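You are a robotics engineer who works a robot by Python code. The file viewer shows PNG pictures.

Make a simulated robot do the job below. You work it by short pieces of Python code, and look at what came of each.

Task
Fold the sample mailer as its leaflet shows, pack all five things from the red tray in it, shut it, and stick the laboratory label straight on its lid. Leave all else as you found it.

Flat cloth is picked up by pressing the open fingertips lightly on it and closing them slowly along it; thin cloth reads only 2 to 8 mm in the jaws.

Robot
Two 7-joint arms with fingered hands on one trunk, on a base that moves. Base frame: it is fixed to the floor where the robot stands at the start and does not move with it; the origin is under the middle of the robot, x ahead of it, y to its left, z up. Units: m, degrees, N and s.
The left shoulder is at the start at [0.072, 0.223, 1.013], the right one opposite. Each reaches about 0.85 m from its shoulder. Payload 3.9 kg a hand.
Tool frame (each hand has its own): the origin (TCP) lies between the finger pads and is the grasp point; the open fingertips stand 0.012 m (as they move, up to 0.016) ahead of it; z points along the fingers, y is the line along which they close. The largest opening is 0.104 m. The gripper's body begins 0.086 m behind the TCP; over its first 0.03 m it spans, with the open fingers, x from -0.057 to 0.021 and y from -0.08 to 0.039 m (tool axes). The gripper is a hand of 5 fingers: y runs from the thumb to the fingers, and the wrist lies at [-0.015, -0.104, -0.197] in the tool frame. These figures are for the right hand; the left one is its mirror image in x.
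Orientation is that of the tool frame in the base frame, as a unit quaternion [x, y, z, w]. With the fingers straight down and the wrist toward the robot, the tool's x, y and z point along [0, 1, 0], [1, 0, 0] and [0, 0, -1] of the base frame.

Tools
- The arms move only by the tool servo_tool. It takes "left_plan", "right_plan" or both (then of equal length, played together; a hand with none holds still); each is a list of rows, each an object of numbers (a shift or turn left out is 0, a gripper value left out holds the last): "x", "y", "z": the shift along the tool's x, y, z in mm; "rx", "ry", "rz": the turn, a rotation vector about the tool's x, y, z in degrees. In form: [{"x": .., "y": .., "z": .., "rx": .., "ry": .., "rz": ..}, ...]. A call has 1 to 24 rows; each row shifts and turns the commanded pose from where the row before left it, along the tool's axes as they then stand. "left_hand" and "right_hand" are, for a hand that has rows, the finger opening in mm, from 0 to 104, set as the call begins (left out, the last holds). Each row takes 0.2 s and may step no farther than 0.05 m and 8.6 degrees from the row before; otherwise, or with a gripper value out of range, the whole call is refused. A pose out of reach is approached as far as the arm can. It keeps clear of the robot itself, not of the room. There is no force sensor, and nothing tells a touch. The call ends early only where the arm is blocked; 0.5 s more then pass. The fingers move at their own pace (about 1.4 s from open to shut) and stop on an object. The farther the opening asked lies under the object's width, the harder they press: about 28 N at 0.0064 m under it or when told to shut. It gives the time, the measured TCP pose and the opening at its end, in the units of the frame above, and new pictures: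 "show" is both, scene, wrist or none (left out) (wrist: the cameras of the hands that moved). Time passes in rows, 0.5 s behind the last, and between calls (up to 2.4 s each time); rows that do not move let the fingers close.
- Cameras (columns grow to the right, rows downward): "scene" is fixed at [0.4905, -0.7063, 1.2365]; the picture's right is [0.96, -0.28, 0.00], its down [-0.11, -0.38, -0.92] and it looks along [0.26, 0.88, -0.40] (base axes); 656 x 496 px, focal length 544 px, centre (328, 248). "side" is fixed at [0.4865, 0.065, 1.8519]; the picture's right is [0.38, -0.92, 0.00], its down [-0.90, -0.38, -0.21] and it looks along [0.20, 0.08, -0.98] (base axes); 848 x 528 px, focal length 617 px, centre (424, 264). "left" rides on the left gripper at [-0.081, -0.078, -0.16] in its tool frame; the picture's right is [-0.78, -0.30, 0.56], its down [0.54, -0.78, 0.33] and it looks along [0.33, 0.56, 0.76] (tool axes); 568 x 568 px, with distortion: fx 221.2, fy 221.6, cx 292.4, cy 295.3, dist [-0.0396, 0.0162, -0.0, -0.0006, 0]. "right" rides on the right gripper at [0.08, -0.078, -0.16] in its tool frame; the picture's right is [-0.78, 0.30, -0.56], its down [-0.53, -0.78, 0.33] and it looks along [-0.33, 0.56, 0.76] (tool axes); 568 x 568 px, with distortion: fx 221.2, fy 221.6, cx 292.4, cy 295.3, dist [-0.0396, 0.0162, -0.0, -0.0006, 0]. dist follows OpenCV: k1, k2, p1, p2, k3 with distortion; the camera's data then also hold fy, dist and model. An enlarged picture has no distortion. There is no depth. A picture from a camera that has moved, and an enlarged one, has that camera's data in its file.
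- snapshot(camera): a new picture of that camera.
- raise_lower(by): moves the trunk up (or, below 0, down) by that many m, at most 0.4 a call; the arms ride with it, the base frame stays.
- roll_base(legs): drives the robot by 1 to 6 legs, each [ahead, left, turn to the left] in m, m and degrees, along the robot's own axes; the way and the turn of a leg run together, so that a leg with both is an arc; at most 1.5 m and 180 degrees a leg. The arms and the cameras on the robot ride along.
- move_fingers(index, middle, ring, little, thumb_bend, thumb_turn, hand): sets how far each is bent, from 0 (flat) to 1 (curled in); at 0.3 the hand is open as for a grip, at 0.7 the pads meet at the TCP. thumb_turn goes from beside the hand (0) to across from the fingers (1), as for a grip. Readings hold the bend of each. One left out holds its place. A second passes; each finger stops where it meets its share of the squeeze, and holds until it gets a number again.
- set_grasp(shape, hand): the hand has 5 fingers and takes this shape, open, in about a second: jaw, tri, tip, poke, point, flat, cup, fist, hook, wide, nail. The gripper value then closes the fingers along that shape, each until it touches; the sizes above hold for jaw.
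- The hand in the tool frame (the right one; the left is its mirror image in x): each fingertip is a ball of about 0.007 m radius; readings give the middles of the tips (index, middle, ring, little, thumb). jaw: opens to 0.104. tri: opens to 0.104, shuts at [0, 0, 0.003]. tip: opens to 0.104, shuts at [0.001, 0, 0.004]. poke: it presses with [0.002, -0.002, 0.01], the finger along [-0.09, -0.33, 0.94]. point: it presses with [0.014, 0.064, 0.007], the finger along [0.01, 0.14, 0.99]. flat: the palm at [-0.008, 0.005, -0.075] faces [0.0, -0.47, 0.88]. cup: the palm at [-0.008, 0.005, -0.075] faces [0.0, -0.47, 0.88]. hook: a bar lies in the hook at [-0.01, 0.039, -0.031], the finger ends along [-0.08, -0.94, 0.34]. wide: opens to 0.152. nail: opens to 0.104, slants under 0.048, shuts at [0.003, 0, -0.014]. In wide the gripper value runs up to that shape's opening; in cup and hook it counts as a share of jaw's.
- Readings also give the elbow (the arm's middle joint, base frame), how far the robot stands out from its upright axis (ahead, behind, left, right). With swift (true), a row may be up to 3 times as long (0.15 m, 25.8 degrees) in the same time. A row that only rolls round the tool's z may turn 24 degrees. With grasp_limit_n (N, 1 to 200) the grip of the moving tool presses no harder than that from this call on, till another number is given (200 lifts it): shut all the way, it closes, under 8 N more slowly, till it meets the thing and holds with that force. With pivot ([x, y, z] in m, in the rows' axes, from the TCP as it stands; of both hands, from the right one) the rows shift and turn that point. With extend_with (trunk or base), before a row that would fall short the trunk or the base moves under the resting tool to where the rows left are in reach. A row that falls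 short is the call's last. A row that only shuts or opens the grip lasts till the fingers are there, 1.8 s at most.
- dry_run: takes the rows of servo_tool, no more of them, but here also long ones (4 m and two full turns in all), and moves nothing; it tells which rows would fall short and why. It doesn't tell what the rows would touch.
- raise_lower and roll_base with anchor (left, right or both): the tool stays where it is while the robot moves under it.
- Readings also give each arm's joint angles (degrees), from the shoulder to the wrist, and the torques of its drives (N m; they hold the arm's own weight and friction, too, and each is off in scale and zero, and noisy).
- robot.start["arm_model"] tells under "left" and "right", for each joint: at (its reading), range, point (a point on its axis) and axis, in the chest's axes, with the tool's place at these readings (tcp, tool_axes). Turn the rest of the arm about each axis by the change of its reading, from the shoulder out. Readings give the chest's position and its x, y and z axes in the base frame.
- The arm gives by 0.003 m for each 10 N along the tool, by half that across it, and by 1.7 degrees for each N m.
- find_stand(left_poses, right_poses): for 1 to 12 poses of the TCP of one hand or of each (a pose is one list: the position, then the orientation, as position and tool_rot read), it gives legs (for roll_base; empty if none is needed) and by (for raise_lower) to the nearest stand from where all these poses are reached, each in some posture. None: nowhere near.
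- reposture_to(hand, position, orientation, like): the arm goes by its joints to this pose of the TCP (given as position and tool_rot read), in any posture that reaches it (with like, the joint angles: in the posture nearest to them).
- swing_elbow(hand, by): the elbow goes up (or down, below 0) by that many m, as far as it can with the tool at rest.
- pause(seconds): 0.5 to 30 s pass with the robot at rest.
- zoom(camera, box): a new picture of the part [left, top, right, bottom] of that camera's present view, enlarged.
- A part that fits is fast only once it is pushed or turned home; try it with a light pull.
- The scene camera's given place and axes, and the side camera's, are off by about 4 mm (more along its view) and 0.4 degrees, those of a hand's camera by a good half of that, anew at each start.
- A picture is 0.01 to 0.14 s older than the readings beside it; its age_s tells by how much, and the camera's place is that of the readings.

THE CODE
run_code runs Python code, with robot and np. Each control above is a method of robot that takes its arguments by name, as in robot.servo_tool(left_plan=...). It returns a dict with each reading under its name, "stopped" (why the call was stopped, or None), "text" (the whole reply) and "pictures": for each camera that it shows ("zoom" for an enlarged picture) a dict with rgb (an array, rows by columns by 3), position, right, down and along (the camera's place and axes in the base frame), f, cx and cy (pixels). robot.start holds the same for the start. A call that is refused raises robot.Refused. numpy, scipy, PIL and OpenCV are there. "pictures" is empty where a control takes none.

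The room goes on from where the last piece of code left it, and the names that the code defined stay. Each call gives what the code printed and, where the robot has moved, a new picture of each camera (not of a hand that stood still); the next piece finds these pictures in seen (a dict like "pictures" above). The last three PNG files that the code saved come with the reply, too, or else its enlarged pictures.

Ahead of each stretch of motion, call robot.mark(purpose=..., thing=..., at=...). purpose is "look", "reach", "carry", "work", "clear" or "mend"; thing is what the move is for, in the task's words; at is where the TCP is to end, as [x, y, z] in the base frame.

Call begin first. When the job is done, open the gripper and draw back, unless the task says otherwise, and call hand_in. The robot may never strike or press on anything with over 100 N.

Request:
begin()

```text
The code runs in /workdir/runs/start0.
clock: 0.0
left_position: [0.4407, 0.2382, 1.0243]
left_tool_rot: [0.707, 0.708, -0.001, 0.0]
left_opening: 0.1037
left_shape: jaw
left_bend: [0.3, 0.3, 0.3, 0.3, 0.3, 0.97]
left_fingertips: [[-0.0053, 0.0582, 0.003], [0.0112, 0.0582, 0.0036], [0.0274, 0.06, 0.0001], [0.0433, 0.0567, -0.0195], [0.0006, -0.0587, 0.0024]]
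left_joint angles: [101.9, 52.9, -41.5, 122.8, 79.5, -115.3, 58.2]
left_joint torques: [12.1, -0.07, 5.17, -1.78, -0.6, 0.34, 0.05]
left_elbow: [0.2817, 0.4758, 1.0231]
right_position: [0.4772, -0.147, 1.0657]
right_tool_rot: [0.708, 0.707, -0.001, -0.001]
right_opening: 0.1037
right_shape: jaw
right_bend: [0.3, 0.3, 0.3, 0.3, 0.3, 0.97]
right_fingertips: [[0.0057, 0.058, 0.003], [-0.0107, 0.0584, 0.0039], [-0.0282, 0.0592, 0.0006], [-0.0429, 0.0565, -0.0196], [-0.0002, -0.059, 0.0021]]
right_joint angles: [115.4, 36.1, -54.6, 109.8, -102.8, 115.1, -115.2]
right_joint torques: [15.44, -0.89, 3.27, -1.96, -0.59, -0.37, -0.07]
right_elbow: [0.3374, -0.4048, 1.0844]
trunk travel left (down, up): [-0.142, 0.249]
robot x, y, heading: [-0.0022, -0.0025, -0.1]
stands out: [0.554, 0.434, 0.555, 0.478]
chest position: [0.0359, 0.0009, 1.02]
chest axes: [[0.9753, -0.0001, -0.2208], [0.0, 1.0, -0.0005], [0.2208, 0.0005, 0.9753]]
at 0 s; pictures: scene, right, left, side
```

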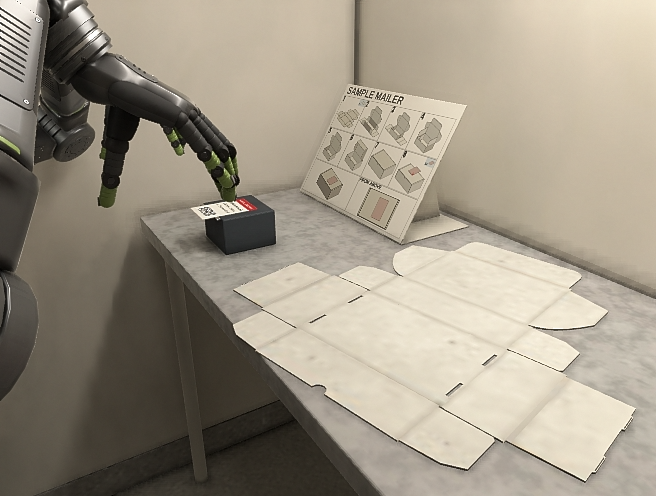

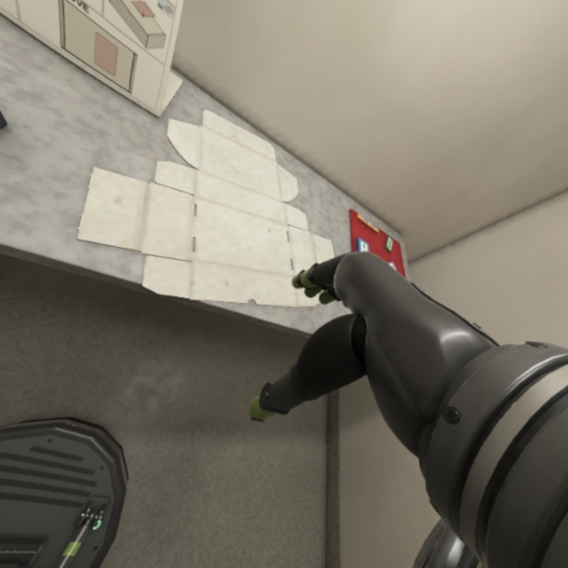

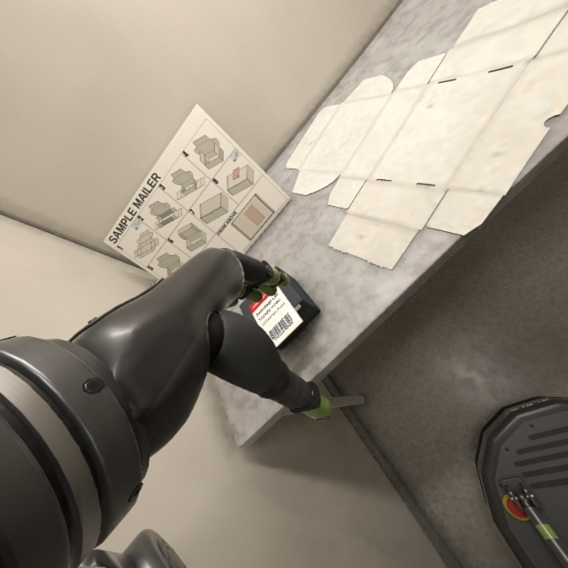

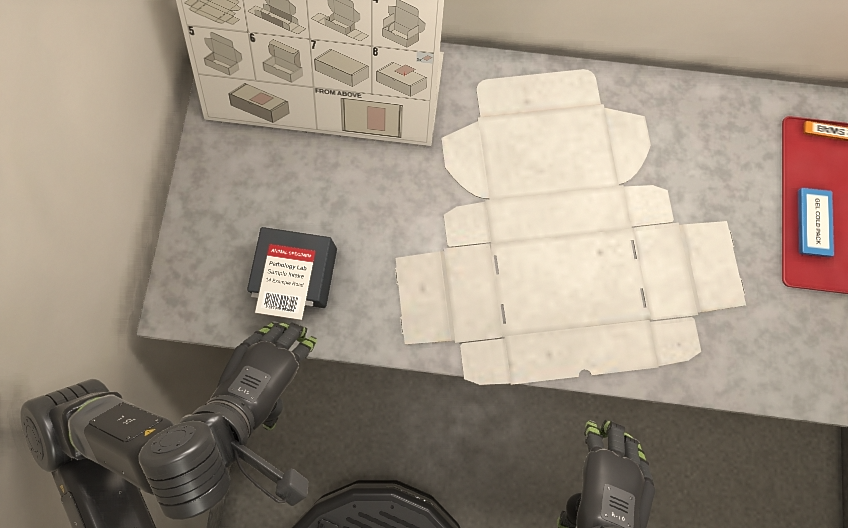

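```python
import numpy as np, cv2
from PIL import Image
print(robot.start.keys())
print(robot.start['arm_model'])
r=robot.zoom(camera='scene', box=[295,75,475,255])
z=r['pictures']['zoom']
print(z['rgb'].shape)
Image.fromarray(z['rgb']).save('a.png')
r=robot.zoom(camera='side', box=[175,0,455,155])
Image.fromarray(r['pictures']['zoom']['rgb']).save('b.png')
r=robot.zoom(camera='left', box=[100,95,300,295])
Image.fromarray(r['pictures']['zoom']['rgb']).save('c.png')
```

```text
dict_keys(['stopped', 'text', 'clock', 'left_position', 'left_tool_rot', 'left_opening', 'left_shape', 'left_bend', 'left_fingertips', 'left_joint angles', 'left_joint torques', 'left_elbow', 'right_position', 'right_tool_rot', 'right_opening', 'right_shape', 'right_bend', 'right_fingertips', 'right_joint angles', 'right_joint torques', 'right_elbow', 'trunk travel left (down, up)', 'robot x, y, heading', 'stands out', 'chest position', 'chest axes', 'pictures', 'arm_model'])
{'left': {'at': [101.92, 52.87, -41.48, 122.82, 79.53, -115.26, 58.2], 'range': [[-66.0, 170.0], [-23.0, 147.0], [-147.0, 147.0], [2.0, 144.0], [-164.0, 164.0], [-115.0, 115.0], [-172.0, 172.0]], 'point': [[0.0377, 0.153, 0.0003], [0.0377, 0.2226, 0.0004], [0.0957, 0.3009, 0.0128], [0.2382, 0.4758, 0.0586], [0.2504, 0.4105, 0.1318], [0.2469, 0.2525, 0.2633], [0.2889, 0.2525, 0.2278]], 'axis': [[0.0001, -1.0, -0.0005], [-0.2086, -0.0005, 0.978], [-0.5902, -0.7973, -0.1263], [0.7224, -0.4519, -0.5234], [0.0171, 0.7684, -0.6397], [-0.5485, -0.5277, -0.6486], [-0.7634, -0.0005, 0.646]], 'slides': [False, False, False, False, False, False, False], 'tcp': [0.3923, 0.2375, 0.094], 'tool_axes': [[-0.001, 1.0, -0.0004], [0.9753, 0.0011, 0.2209], [0.2209, -0.0001, -0.9753]]}, 'right': {'at': [115.41, 36.05, -54.61, 109.8, -102.81, 115.07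, -115.21], 'range': [[-66.0, 170.0], [-23.0, 147.0], [-147.0, 147.0], [2.0, 144.0], [-164.0, 164.0], [-115.0, 115.0], [-172.0, 172.0]], 'point': [[0.0377, -0.154, 0.0002], [0.0377, -0.2235, 0.0002], [0.1094, -0.2814, 0.0344], [0.2804, -0.4032, 0.1288], [0.2881, -0.3305, 0.1954], [0.2728, -0.1621, 0.3123], [0.3148, -0.1621, 0.2768]], 'axis': [[0.0001, -1.0, -0.0005], [0.431, 0.0005, -0.9023], [0.7296, -0.5886, 0.3482], [-0.6589, -0.4686, 0.5884], [-0.0748, 0.8192, 0.5686], [-0.5838, 0.4263, -0.691], [0.764, 0.0005, -0.6452]], 'slides': [False, False, False, False, False, False, False], 'tcp': [0.4184, -0.147, 0.1431], 'tool_axes': [[-0.0001, 1.0, 0.0006], [0.9751, 0.0, 0.2219], [0.2219, 0.0006, -0.9751]]}}
(496, 656, 3)
at 0 s; pictures: a.png, b.png, c.png
```

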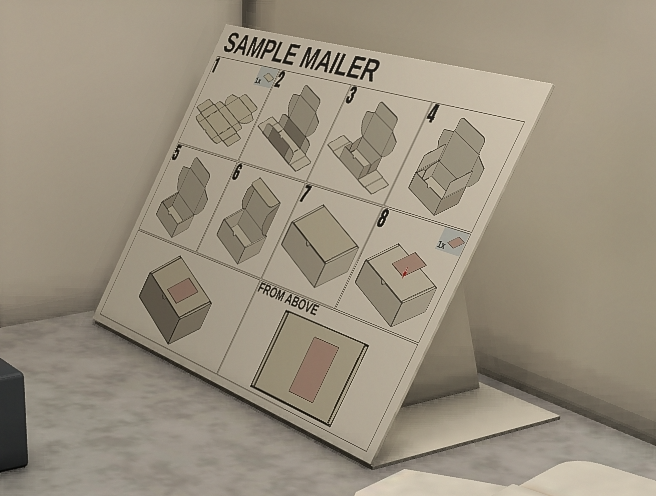

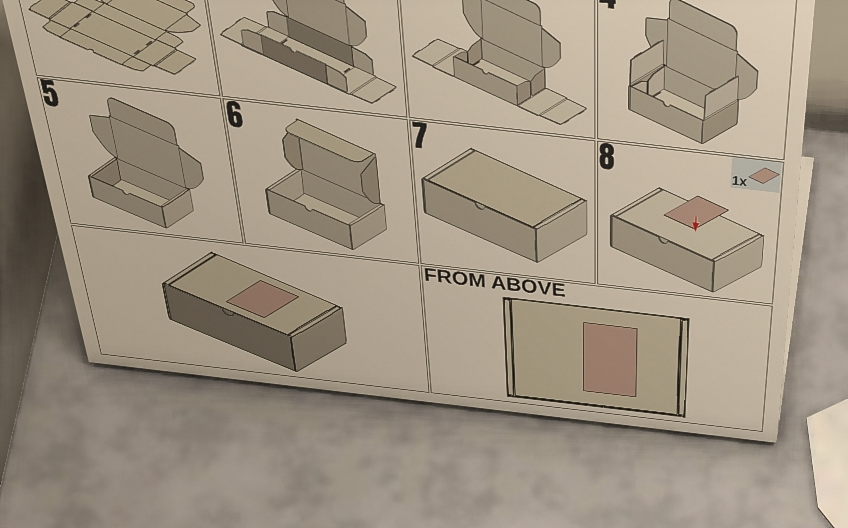

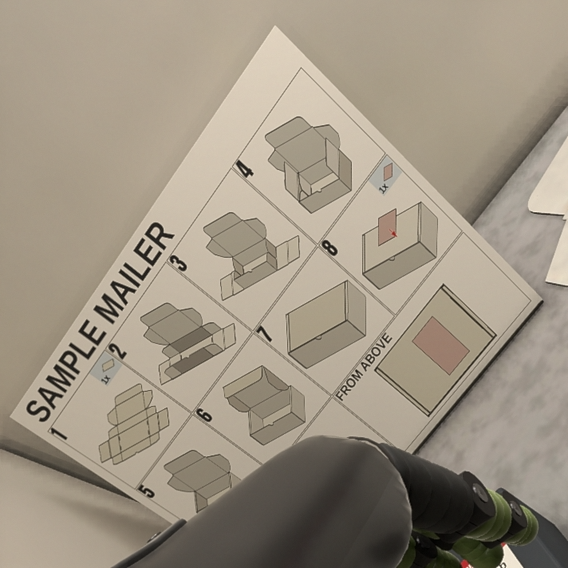

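```python
def zm(cam, box, fn=None):
    r=robot.zoom(camera=cam, box=[int(b) for b in box])
    z=r['pictures']['zoom']
    if fn: Image.fromarray(z['rgb']).save(fn)
    return z
zm('side',[180,0,320,88],'a.png')
zm('side',[300,0,440,88],'b.png')
zm('scene',[335,90,455,180],'c.png')
```

```text
at 0 s; pictures: a.png, b.png, c.png
```

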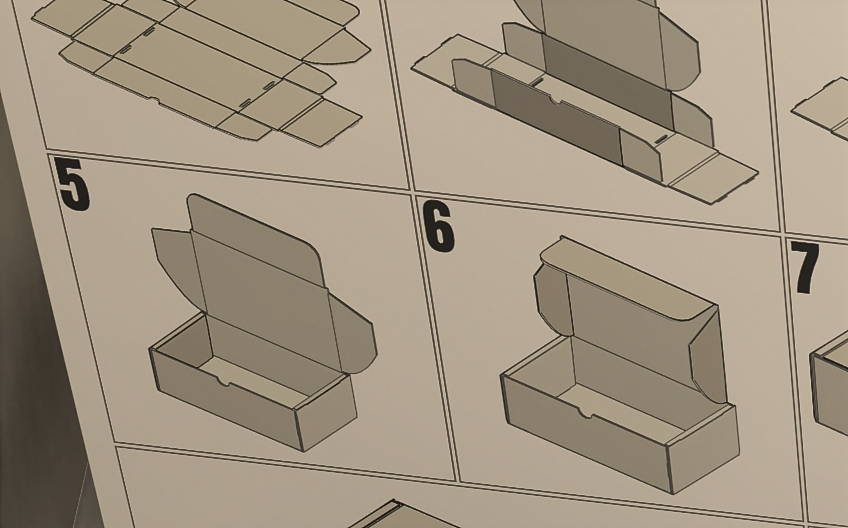

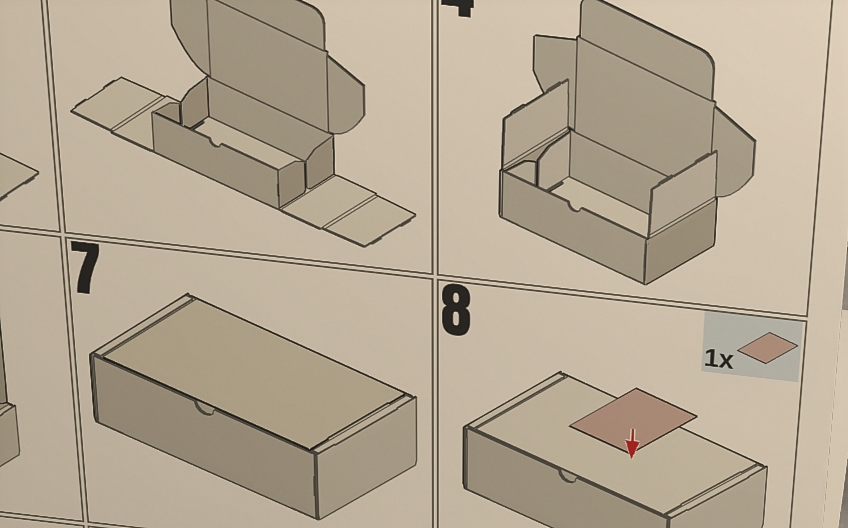

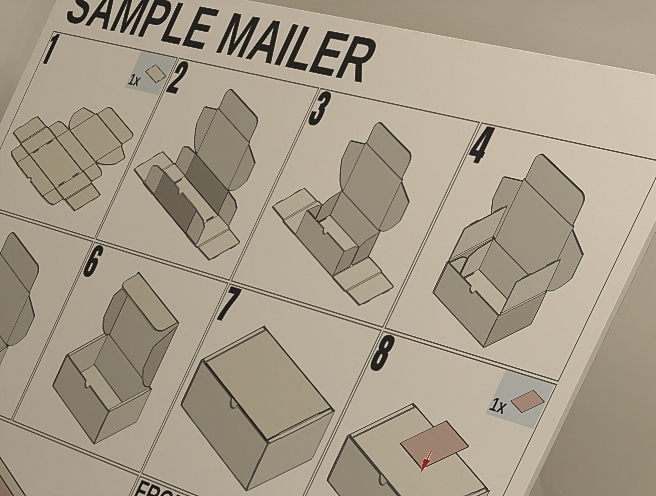

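```python
zm('side',[380,50,780,400],'a.png')
zm('side',[220,210,380,330],'b.png')
zm('right',[320,190,430,300],'c.png')
```

```text
at 0 s; pictures: a.png, b.png, c.png
```

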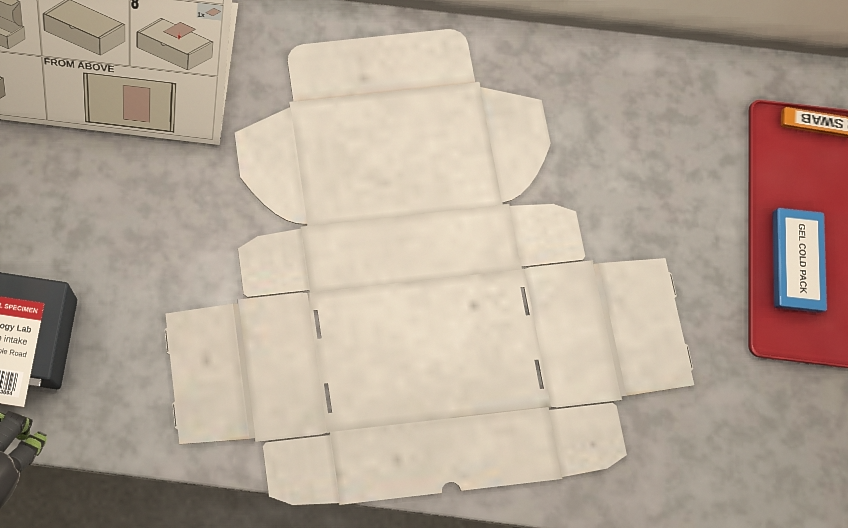

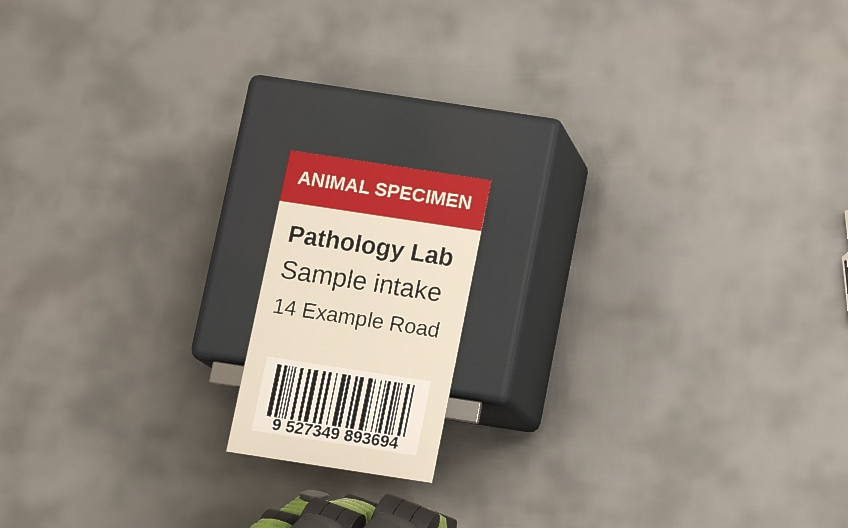

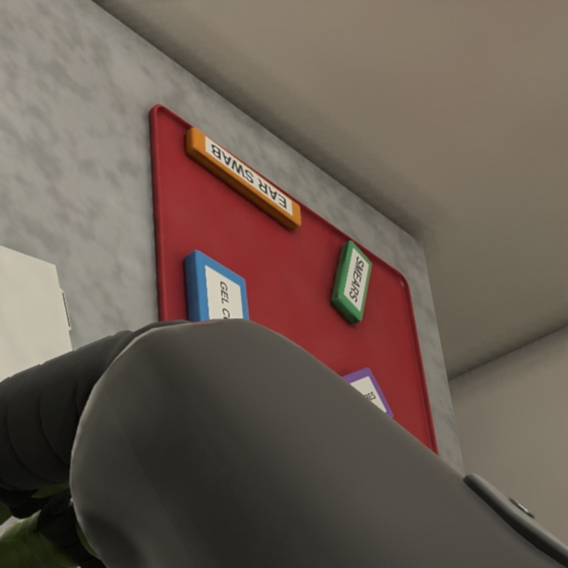

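```python
P0=robot.start['pictures']
for k,v in P0.items():
    print(k,{a:(np.round(b,4).tolist() if not isinstance(b,str) else b) for a,b in v.items() if a!='rgb'})
Z={}
Z['s1']=zm('side',[385,225,645,395],'a.png')
Z['s2']=zm('side',[560,200,820,375],'b.png')
Z['s3']=zm('side',[420,55,720,255],'c.png')
print({a:(np.round(b,4).tolist() if not isinstance(b,str) else b) for a,b in Z['s1'].items() if a!='rgb'})
```

```text
scene {'position': [0.4905, -0.7063, 1.2365], 'right': [0.9592, -0.2827, 0.0], 'down': [-0.1123, -0.3808, -0.9178], 'along': [0.2595, 0.8804, -0.397], 'f': 543.8, 'cx': 328.0, 'cy': 248.0, 'age_s': 0.04}
right {'position': [0.3986, -0.0675, 1.2276], 'right': [0.296, -0.7761, 0.5568], 'down': [-0.7775, -0.5344, -0.3316], 'along': [0.5549, -0.3347, -0.7616], 'f': 221.2, 'cx': 292.4, 'cy': 295.3, 'fy': 221.6, 'dist': [-0.0396, 0.0162, -0.0, -0.0006, 0.0], 'model': 'radial', 'age_s': 0.034}
left {'position': [0.3634, 0.1578, 1.1833], 'right': [-0.2966, -0.7762, -0.5562], 'down': [-0.7775, 0.5345, -0.3314], 'along': [0.5546, 0.3341, -0.7621], 'f': 221.2, 'cx': 292.4, 'cy': 295.3, 'fy': 221.6, 'dist': [-0.0396, 0.0162, -0.0, -0.0006, 0.0], 'model': 'radial', 'age_s': 0.027}
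side {'position': [0.4865, 0.065, 1.8519], 'right': [0.3843, -0.9232, 0.0], 'down': [-0.9021, -0.3755, -0.2127], 'along': [0.1964, 0.0818, -0.9771], 'f': 616.6, 'cx': 424.0, 'cy': 264.0, 'age_s': 0.043}
{'position': [0.4865, 0.065, 1.8519], 'right': [0.3843, -0.9232, 0.0], 'down': [-0.9021, -0.3755, -0.2127], 'along': [0.1964, 0.0818, -0.9771], 'f': 1915.2, 'cx': 141.4, 'cy': 121.1, 'age_s': 0.043}
at 0 s; pictures: a.png, b.png, c.png
```

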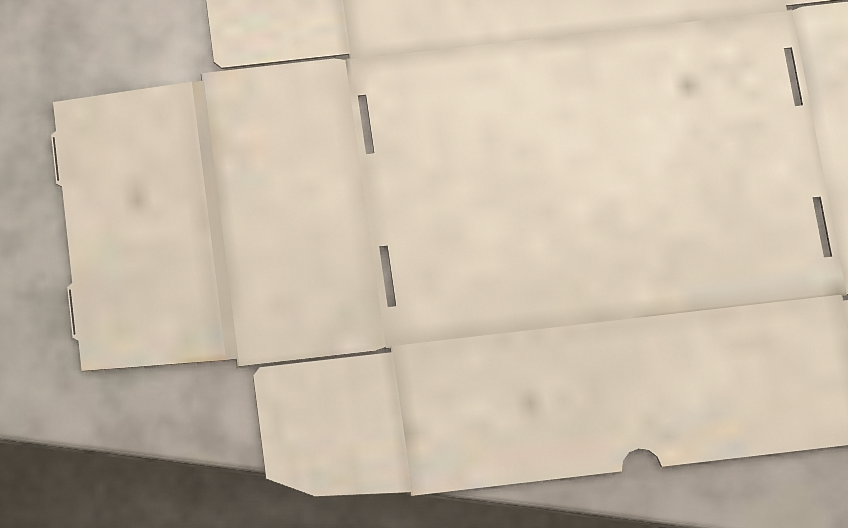

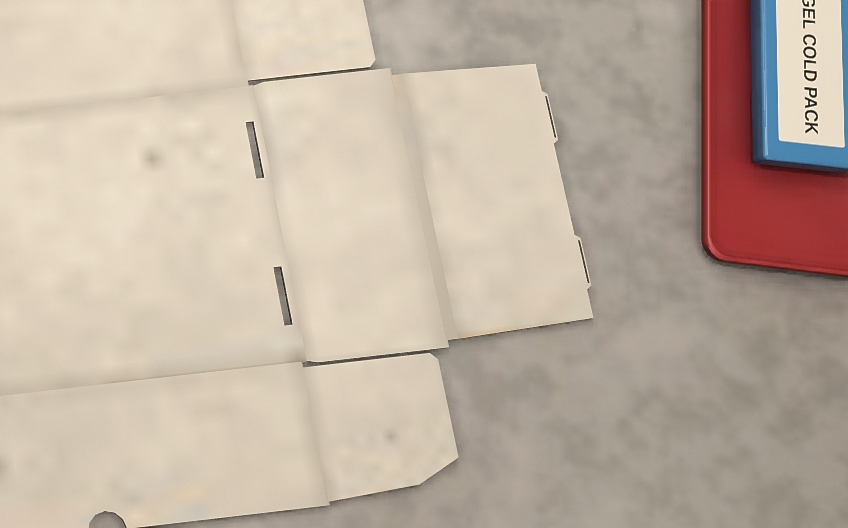

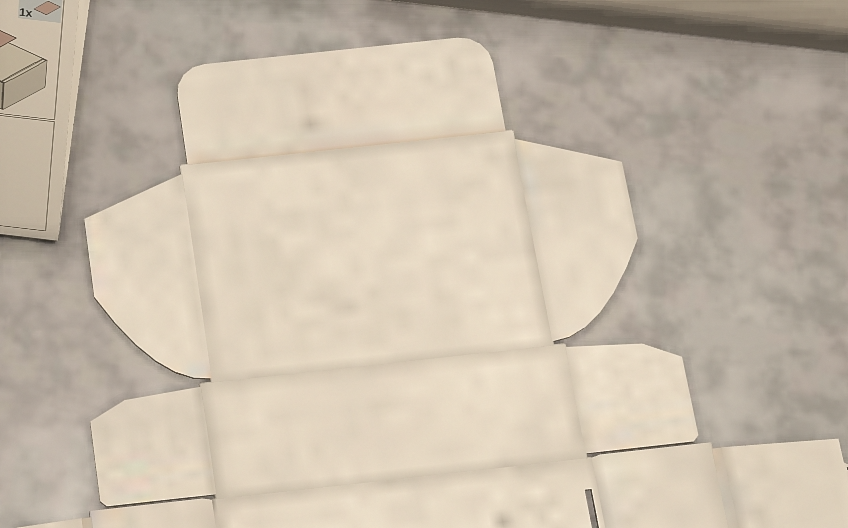

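```python
Z['c1']=zm('scene',[220,230,450,404],'a.png')
Z['c2']=zm('scene',[380,300,645,496],'b.png')
Z['c3']=zm('scene',[380,215,620,396],'c.png')
```

```text
at 0 s; pictures: a.png, b.png, c.png
```

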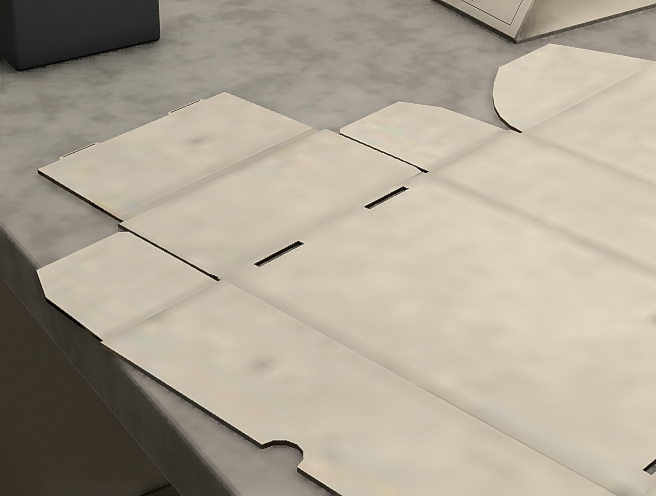

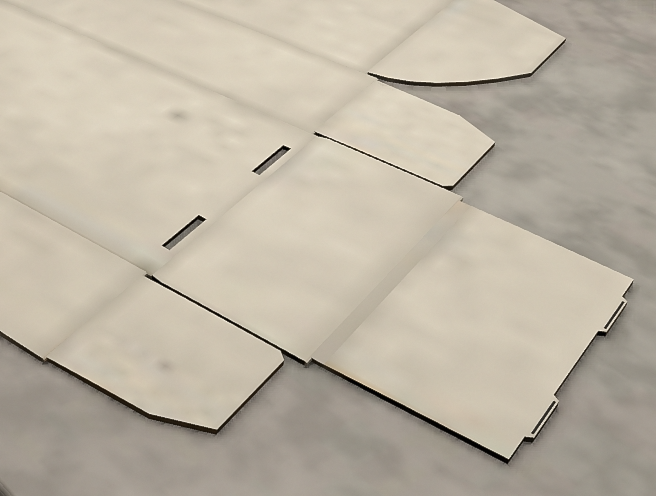

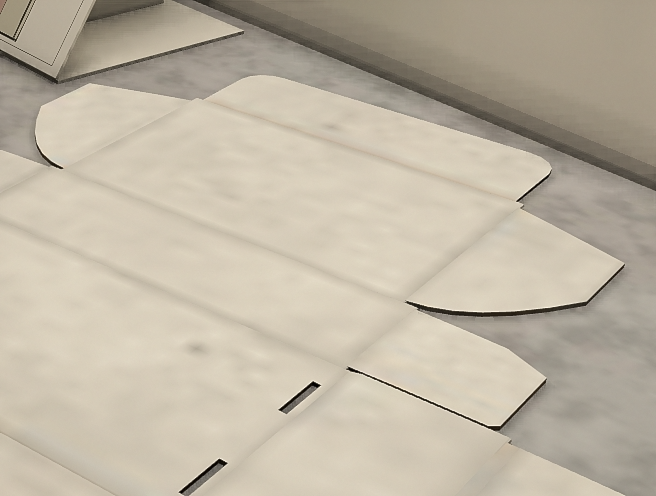

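```python
def ray(p,uv):
    u,v=uv
    fx=p['f']; fy=p.get('fy',fx)
    if p.get('dist') is not None and np.any(np.array(p.get('dist'))!=0):
        K=np.array([[fx,0,p['cx']],[0,fy,p['cy']],[0,0,1]])
        xy=cv2.undistortPoints(np.array([[[u,v]]],float),K,np.array(p['dist'],float))[0,0]
        x,y=xy
    else:
        x=(u-p['cx'])/fx; y=(v-p['cy'])/fy
    d=np.array(p['along'])+x*np.array(p['right'])+y*np.array(p['down'])
    return np.array(p['position'],float), d/np.linalg.norm(d)
def tri(*obs):
    A=np.zeros((3,3));b=np.zeros(3);R=[]
    for p,uv in obs:
        o,d=ray(p,uv);M=np.eye(3)-np.outer(d,d);A+=M;b+=M@o;R.append((o,M))
    X=np.linalg.solve(A,b)
    return X,[np.linalg.norm(M@(X-o)) for o,M in R]
def onz(p,uv,z):
    o,d=ray(p,uv);return o+d*(z-o[2])/d[2]
def proj(p,X):
    X=np.atleast_2d(X)-np.array(p['position'])
    x=X@np.array(p['right']);y=X@np.array(p['down']);w=X@np.array(p['along'])
    x=x/w;y=y/w
    if p.get('dist') is not None:
        k1,k2,p1,p2,k3=p['dist'];r2=x*x+y*y
        s=1+k1*r2+k2*r2*r2+k3*r2**3
        x,y=x*s+2*p1*x*y+p2*(r2+2*x*x),y*s+p1*(r2+2*y*y)+2*p2*x*y
    return np.stack([p['cx']+p['f']*x,p['cy']+p.get('fy',p['f'])*y],1)
pts={
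 'L inner front':(('s1',(81,370)),('c1',(38,170))),
 'L inner back':(('s1',(53,102)),('c1',(225,92))),
 'L outer front':(('s1',(238,366)),('c1',(118,224))),
 'L outer back':(('s1',(202,73)),('c1',(325,128))),
 'front wall L':(('s1',(411,495)),('c1',(100,342))),
 'FL ear':(('s1',(267,479)),('c1',(37,270))),
 'slot LF f':(('s1',(392,306)),('c1',(257,264))),
 'slot LB b':(('s1',(362,95)),('c1',(406,187))),
 'R inner front':(('s2',(593,318)),('c2',(509,458))),
 'R inner back':(('s2',(536,64)),('c2',(633,280))),
 'R outer front':(('s2',(449,347)),('c2',(307,362))),
 'R outer back':(('s2',(391,69)),('c2',(462,199))),
 'front wall R':(('s2',(329,505)),('c2',(45,359))),
 'FR ear':(('s2',(458,457)),('c2',(218,429))),
 'slot RF f':(('s2',(288,325)),('c2',(166,247))),
 'slot RB b':(('s2',(250,122)),('c2',(287,147))),
 'lid R':(('s3',(513,131)),('c3',(523,205))),
 'lid L':(('s3',(181,166)),('c3',(196,98))),
 'lidear R':(('s3',(622,162)),('c3',(624,264))),
 'lidear R2':(('s3',(637,238)),('c3',(586,302))),
 'lidear L':(('s3',(85,218)),('c3',(89,83))),
 'BR ear':(('s3',(682,356)),('c3',(546,378))),
}
T={}
for k,(a,b) in pts.items():
    X,e=tri((Z[a[0]],a[1]),(Z[b[0]],b[1]));T[k]=X
    print(k,np.round(X,4),np.round(e,4))
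```

```text
L inner front [0.5624 0.1295 0.8026] [0.0059 0.0059]
L inner back [0.6946 0.202  0.804 ] [0.0063 0.0063]
L outer front [0.5971 0.0511 0.8029] [0.0057 0.0057]
L outer back [0.7421 0.1308 0.8043] [0.0062 0.0062]
front wall L [ 0.5686 -0.0606  0.8024] [0.0055 0.0055]
FL ear [0.5471 0.0142 0.8034] [0.0059 0.0059]
slot LF f [ 0.66   -0.0149  0.8043] [0.0059 0.0059]
slot LB b [0.7646 0.0428 0.8045] [0.0061 0.0061]
R inner front [ 0.8474 -0.3874  0.8052] [0.0057 0.0057]
R inner back [ 0.9791 -0.3145  0.8055] [0.0056 0.0056]
R outer front [ 0.8004 -0.3166  0.8042] [0.0056 0.0056]
R outer back [ 0.9442 -0.237   0.8044] [0.0056 0.0056]
front wall R [ 0.6905 -0.2808  0.803 ] [0.0059 0.0059]
FR ear [ 0.7432 -0.3395  0.8039] [0.0057 0.0057]
slot RF f [ 0.7776 -0.2281  0.8043] [0.0059 0.0059]
slot RB b [ 0.8821 -0.1706  0.8048] [0.0058 0.0058]
lid R [ 1.1081 -0.0403  0.8053] [0.0065 0.0065]
lid L [0.9943 0.1649 0.8055] [0.0064 0.0064]
lidear R [ 1.1144 -0.1179  0.8057] [0.0062 0.0062]
lidear R2 [ 1.065  -0.1452  0.8051] [0.0062 0.0062]
lidear L [0.9325 0.2121 0.8057] [0.006 0.006]
BR ear [ 0.9948 -0.1996  0.8052] [0.0057 0.0057]
at 0 s; pictures: none, as the robot has not moved
```

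```python
Z['r1']=zm('right',[70,150,230,310],'a.png')
Z['r2']=zm('right',[190,160,350,320],'b.png')
Z['r3']=zm('right',[155,90,315,250],'c.png')
```

```text
at 0 s; pictures: a.png, b.png, c.png
```

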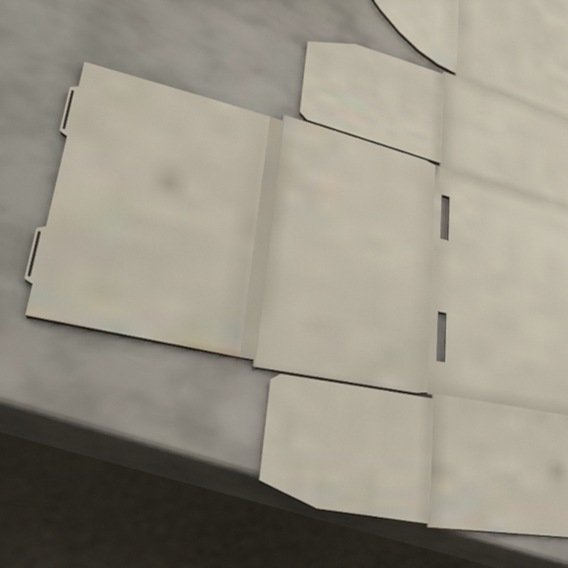

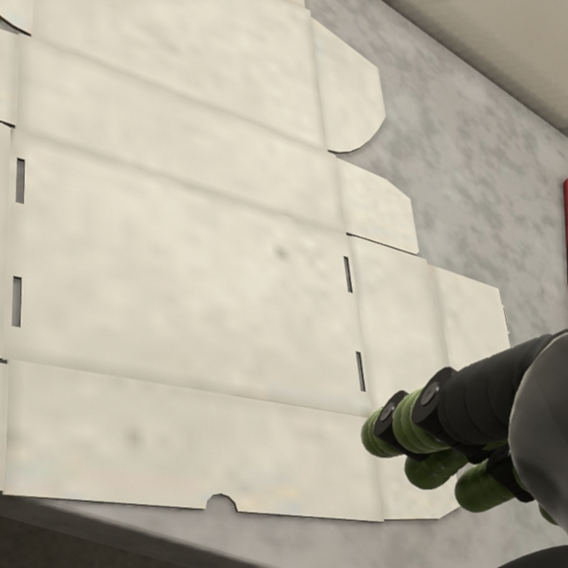

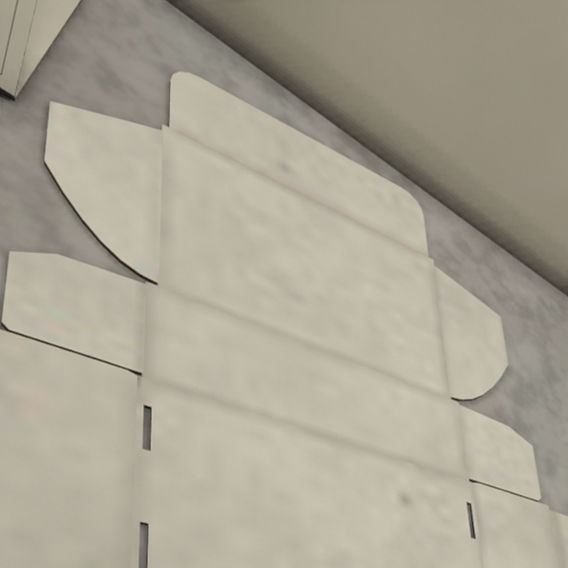

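```python
Z['l1']=zm('left',[320,125,480,285],'a.png')
Z['l2']=zm('left',[275,55,445,225],'b.png')
Z['l3']=zm('left',[408,0,568,160],'c.png')
```

```text
at 0 s; pictures: a.png, b.png, c.png
```

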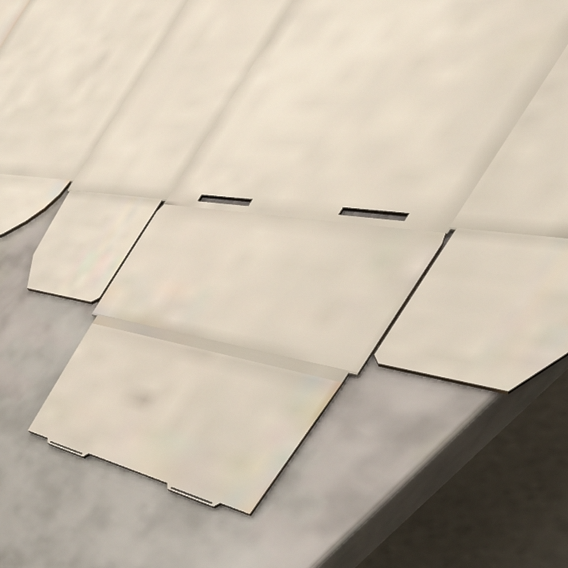

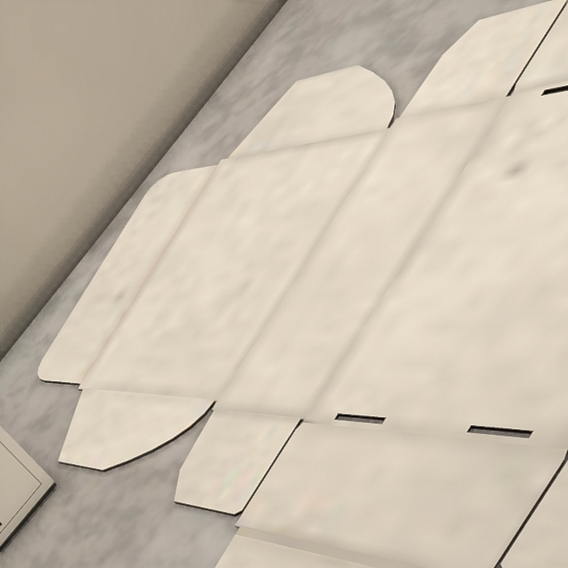

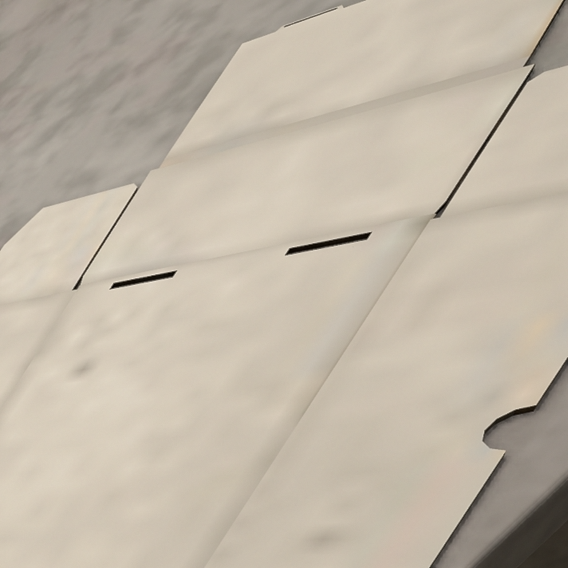

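```python
from scipy.spatial.transform import Rotation as Rot
from scipy.optimize import least_squares
obs={k:list(v) for k,v in pts.items()}
extra={
 'L inner front':[('r1',(26,315)),('l1',(251,513))],
 'L inner back':[('r1',(84,62)),('l1',(28,431))],
 'L outer front':[('r1',(253,367)),('l1',(358,375))],
 'L outer back':[('r1',(284,115)),('l1',(92,315))],
 'front wall L':[('r1',(428,527))],
 'FL ear':[('r1',(260,480)),('l1',(510,390))],
 'slot LF f':[('r1',(440.5,361.5)),('l1',(406.5,217))],
 'slot LB b':[('r1',(445.5,196)),('l1',(200,198))],
 'R inner back':[('r2',(500,289)),('l3',(242,43))],
 'R outer front':[('l3',(534,65))],
 'R outer back':[('l3',(149,170))],
 'front wall R':[('r2',(384,521))],
 'slot RF f':[('r2',(363,391)),('l3',(369.5,235.5))],
 'slot RB b':[('r2',(345.5,256.5)),('l3',(112,286.5))],
 'lid R':[('r3',(434,259)),('l2',(221,159))],
 'lid L':[('r3',(162,125)),('l2',(79,388))],
 'lidear R':[('r3',(501,316)),('l2',(297,81))],
 'lidear R2':[('r3',(508,364)),('l2',(359,65))],
 'lidear L':[('r3',(50,101)),('l2',(58,461))],
 'BR ear':[('r3',(533,446)),('l3',(42,208))],
}
for k,v in extra.items(): obs[k]+=v
camof={'s':'side','c':'scene','r':'right','l':'left'}
cams=['side','scene','right','left']
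def corr(p,c):
    q=dict(p);R=Rot.from_rotvec(c[3:]).as_matrix()
    q['position']=np.array(p['position'])+c[:3]
    for a in ('right','down','along'): q[a]=R@np.array(p[a])
    return q
names=list(obs)
def res(x):
    C=x[:24].reshape(4,6);X=x[25:].reshape(-1,3);z0=x[24]
    r=[]
    for i,k in enumerate(names):
        for zn,uv in obs[k]:
            r+=list((proj(corr(Z[zn],C[cams.index(camof[zn[0]])]),X[i])[0]-np.array(uv)-0.5)/1.0)
        r.append((X[i,2]-z0)/(0.0004 if 'slot' in k else 0.001))
    for j in range(4):
        s=1 if j<2 else 0.6
        r+=list(C[j,:3]/(0.003*s));r+=list(C[j,3:]/(np.radians(0.3)*s))
    return np.array(r)
x0=np.concatenate([np.zeros(24),[0.804],np.array([T[k] for k in names]).ravel()])
sol=least_squares(res,x0,loss='soft_l1',f_scale=2,x_scale=0.001)
C=sol.x[:24].reshape(4,6);print(np.round(C[:,:3]*1000,1),np.round(np.degrees(C[:,3:]),2),sol.x[24])
print(np.sqrt(np.mean(res(sol.x)**2)),np.abs(res(sol.x)).max())
XB=dict(zip(names,sol.x[25:].reshape(-1,3)))
for k in names: print(k,np.round(XB[k],4))
J=sol.jac;cov=np.linalg.inv(J.T@J);print(np.sqrt(np.diag(cov))[24:28])
```

```text
[[ 0.1 -0.4  2. ]
 [-6.1  1.9  2.4]
 [ 2.1 -0.8 -0.6]
 [-0.3  0.2 -0.9]] [[-0.03 -0.1   0.  ]
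 [-0.02  0.29  0.12]
 [-0.03  0.13 -0.06]
 [ 0.02  0.11  0.19]] 0.8065194195516475
0.4469340167757582 2.046400660798174
L inner front [0.5582 0.1279 0.8063]
L inner back [0.6901 0.2016 0.8064]
L outer front [0.5928 0.0504 0.8059]
L outer back [0.7377 0.1307 0.8063]
front wall L [ 0.5645 -0.0616  0.806 ]
FL ear [0.543  0.0133 0.8067]
slot LF f [ 0.6558 -0.0153  0.8067]
slot LB b [0.7602 0.0427 0.8066]
R inner front [ 0.8441 -0.3862  0.8067]
R inner back [ 0.9758 -0.3133  0.8067]
R outer front [ 0.7966 -0.3156  0.806 ]
R outer back [ 0.941  -0.2355  0.806 ]
front wall R [ 0.6866 -0.2805  0.8059]
FR ear [ 0.7394 -0.3388  0.8063]
slot RF f [ 0.7736 -0.2277  0.8066]
slot RB b [ 0.8782 -0.1697  0.8065]
lid R [ 1.1044 -0.039   0.8067]
lid L [0.9899 0.1654 0.8068]
lidear R [ 1.1109 -0.1167  0.8067]
lidear R2 [ 1.0609 -0.1445  0.8066]
lidear L [0.9281 0.2125 0.8069]
BR ear [ 0.991  -0.1986  0.8067]
[0.00218254 0.0016364  0.00151356 0.00224684]
at 0 s; pictures: none, as the robot has not moved
```

```python
CC=dict(zip(cams,C))
def fix(p,cam): return corr(p,CC[cam])
def zm(cam, box, fn=None):
    r=robot.zoom(camera=cam, box=[int(b) for b in box])
    z=r['pictures']['zoom']
    if fn: Image.fromarray(z['rgb']).save(fn)
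    return fix(z,cam) if cam in('side','scene') else z
ZT=0.8065
d=(XB['slot RF f']+XB['slot RB b']-XB['slot LF f']-XB['slot LB b']);d[2]=0;U=d/np.linalg.norm(d)
V=np.array([-U[1],U[0],0]);print(np.degrees(np.arctan2(V[1],V[0])))
O=(XB['slot RF f']+XB['slot RB b']+XB['slot LF f']+XB['slot LB b'])/4;O[2]=ZT;print(O)
for k in names: print(k,np.round([(XB[k]-O)@U*1000,(XB[k]-O)@V*1000],1))
def ortho(ps,ur,vr,z=0,s=2.0,grid=50,fn=None,O_=None,U_=None,V_=None):
    O_=O if O_ is None else O_;U_=U if U_ is None else U_;V_=V if V_ is None else V_
    us=np.arange(ur[0],ur[1],1/s);vs=np.arange(vr[1],vr[0],-1/s)
    uu,vv=np.meshgrid(us,vs)
    X=O_+uu.reshape(-1,1)*U_/1000+vv.reshape(-1,1)*V_/1000+np.array([0,0,z/1000])
    out=np.zeros(uu.shape+(3,),np.uint8)
    for p in ps:
        uv=proj(p,X).astype(np.float32)-0.5
        mx=uv[:,0].reshape(uu.shape);my=uv[:,1].reshape(uu.shape)
        im=cv2.remap(p['rgb'],mx,my,cv2.INTER_CUBIC)
        m=(mx>=0)&(my>=0)&(mx<p['rgb'].shape[1]-1)&(my<p['rgb'].shape[0]-1)
        out[m]=im[m]
    if grid:
        ov=out.copy()
        for u in range(int(np.ceil(ur[0]/grid))*grid,int(ur[1]),grid):
            x=int((u-ur[0])*s);cv2.line(ov,(x,0),(x,out.shape[0]),(0,0,255),1);cv2.putText(out,str(u),(x+2,12),0,0.4,(0,0,255),1);cv2.putText(ov,str(u),(x+2,12),0,0.4,(0,0,255),1)
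        for v in range(int(np.ceil(vr[0]/grid))*grid,int(vr[1]),grid):
            y=int((vr[1]-v)*s);cv2.line(ov,(0,y),(out.shape[1],y),(0,0,255),1);cv2.putText(out,str(v),(2,y-2),0,0.4,(0,0,255),1);cv2.putText(ov,str(v),(2,y-2),0,0.4,(0,0,255),1)
        out=cv2.addWeighted(out,0.7,ov,0.3,0)
    if fn: Image.fromarray(out).save(fn)
    return out
S0=fix(P0['side'],'side')
ortho([S0]+[fix(Z[k],'side') for k in ('s1','s2','s3')],(-330,330),(-200,420),s=1.8,fn='a.png')
ortho([S0],(-750,600),(-450,650),s=0.9,grid=100,fn='b.png');
```

```text
29.03146356087243
[ 0.76695316 -0.09249984  0.8065    ]
L inner front [-294.   -75.5]
L inner back [-294.5   75.5]
L outer front [-209.4  -82.9]
L outer back [-209.4   82.7]
front wall L [-125.2 -162. ]
FL ear [-201.2 -144.4]
slot LF f [-121.5  -59.7]
slot LB b [-121.5   59.7]
R inner front [294.3 -75.1]
R inner back [294.4  75.5]
R outer front [209.5 -82.3]
R outer back [209.5  82.8]
front wall R [ 125.4 -161.5]
FR ear [ 202.  -143.6]
slot RF f [121.4 -59.8]
slot RB b [121.5  59.8]
lid R [117. 321.]
lid L [-117.3  320.1]
lidear R [188. 289.]
lidear R2 [188.1 231.8]
lidear L [-188.5  288.9]
BR ear [201.5 144.4]
at 0 s; pictures: a.png, b.png
```

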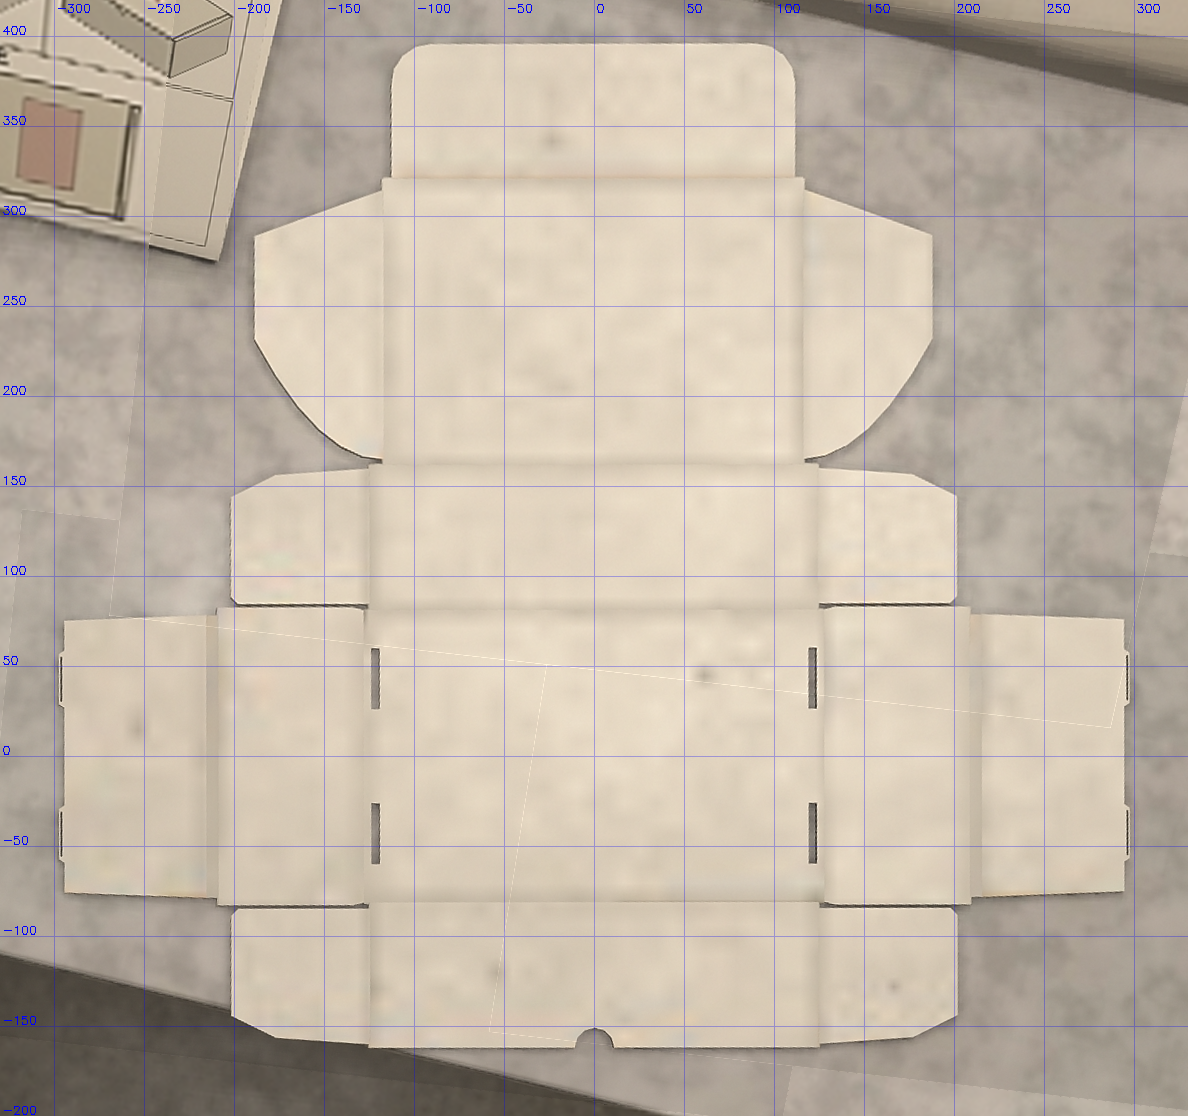

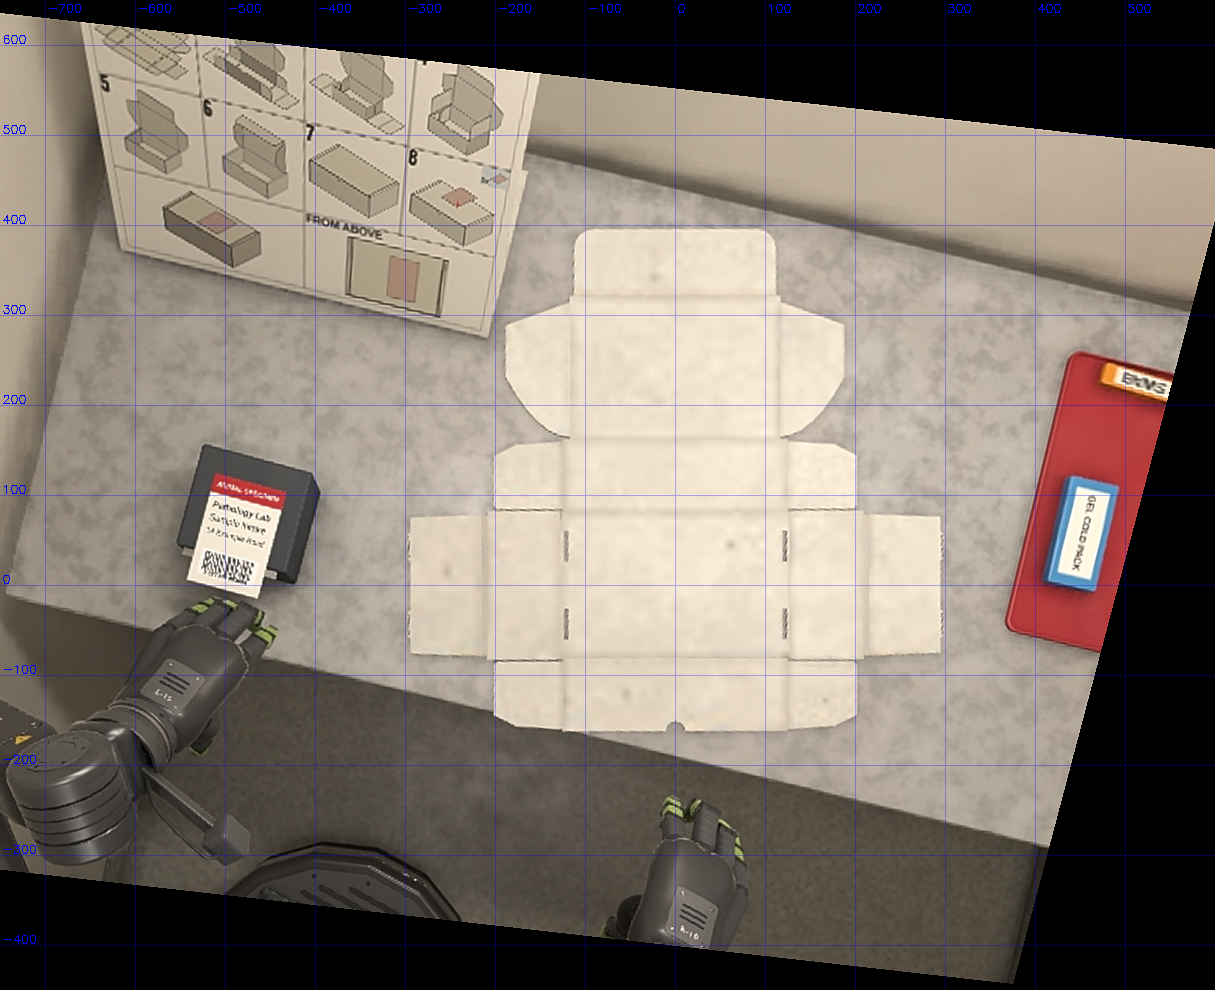

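```python
Z['h1']=zm('scene',[30,10,310,222],'a.png')
Z['e1']=zm('scene',[550,410,656,490],'b.png')
Z['h2']=zm('side',[130,305,400,475],'c.png')
```

```text
at 0 s; pictures: a.png, b.png, c.png
```

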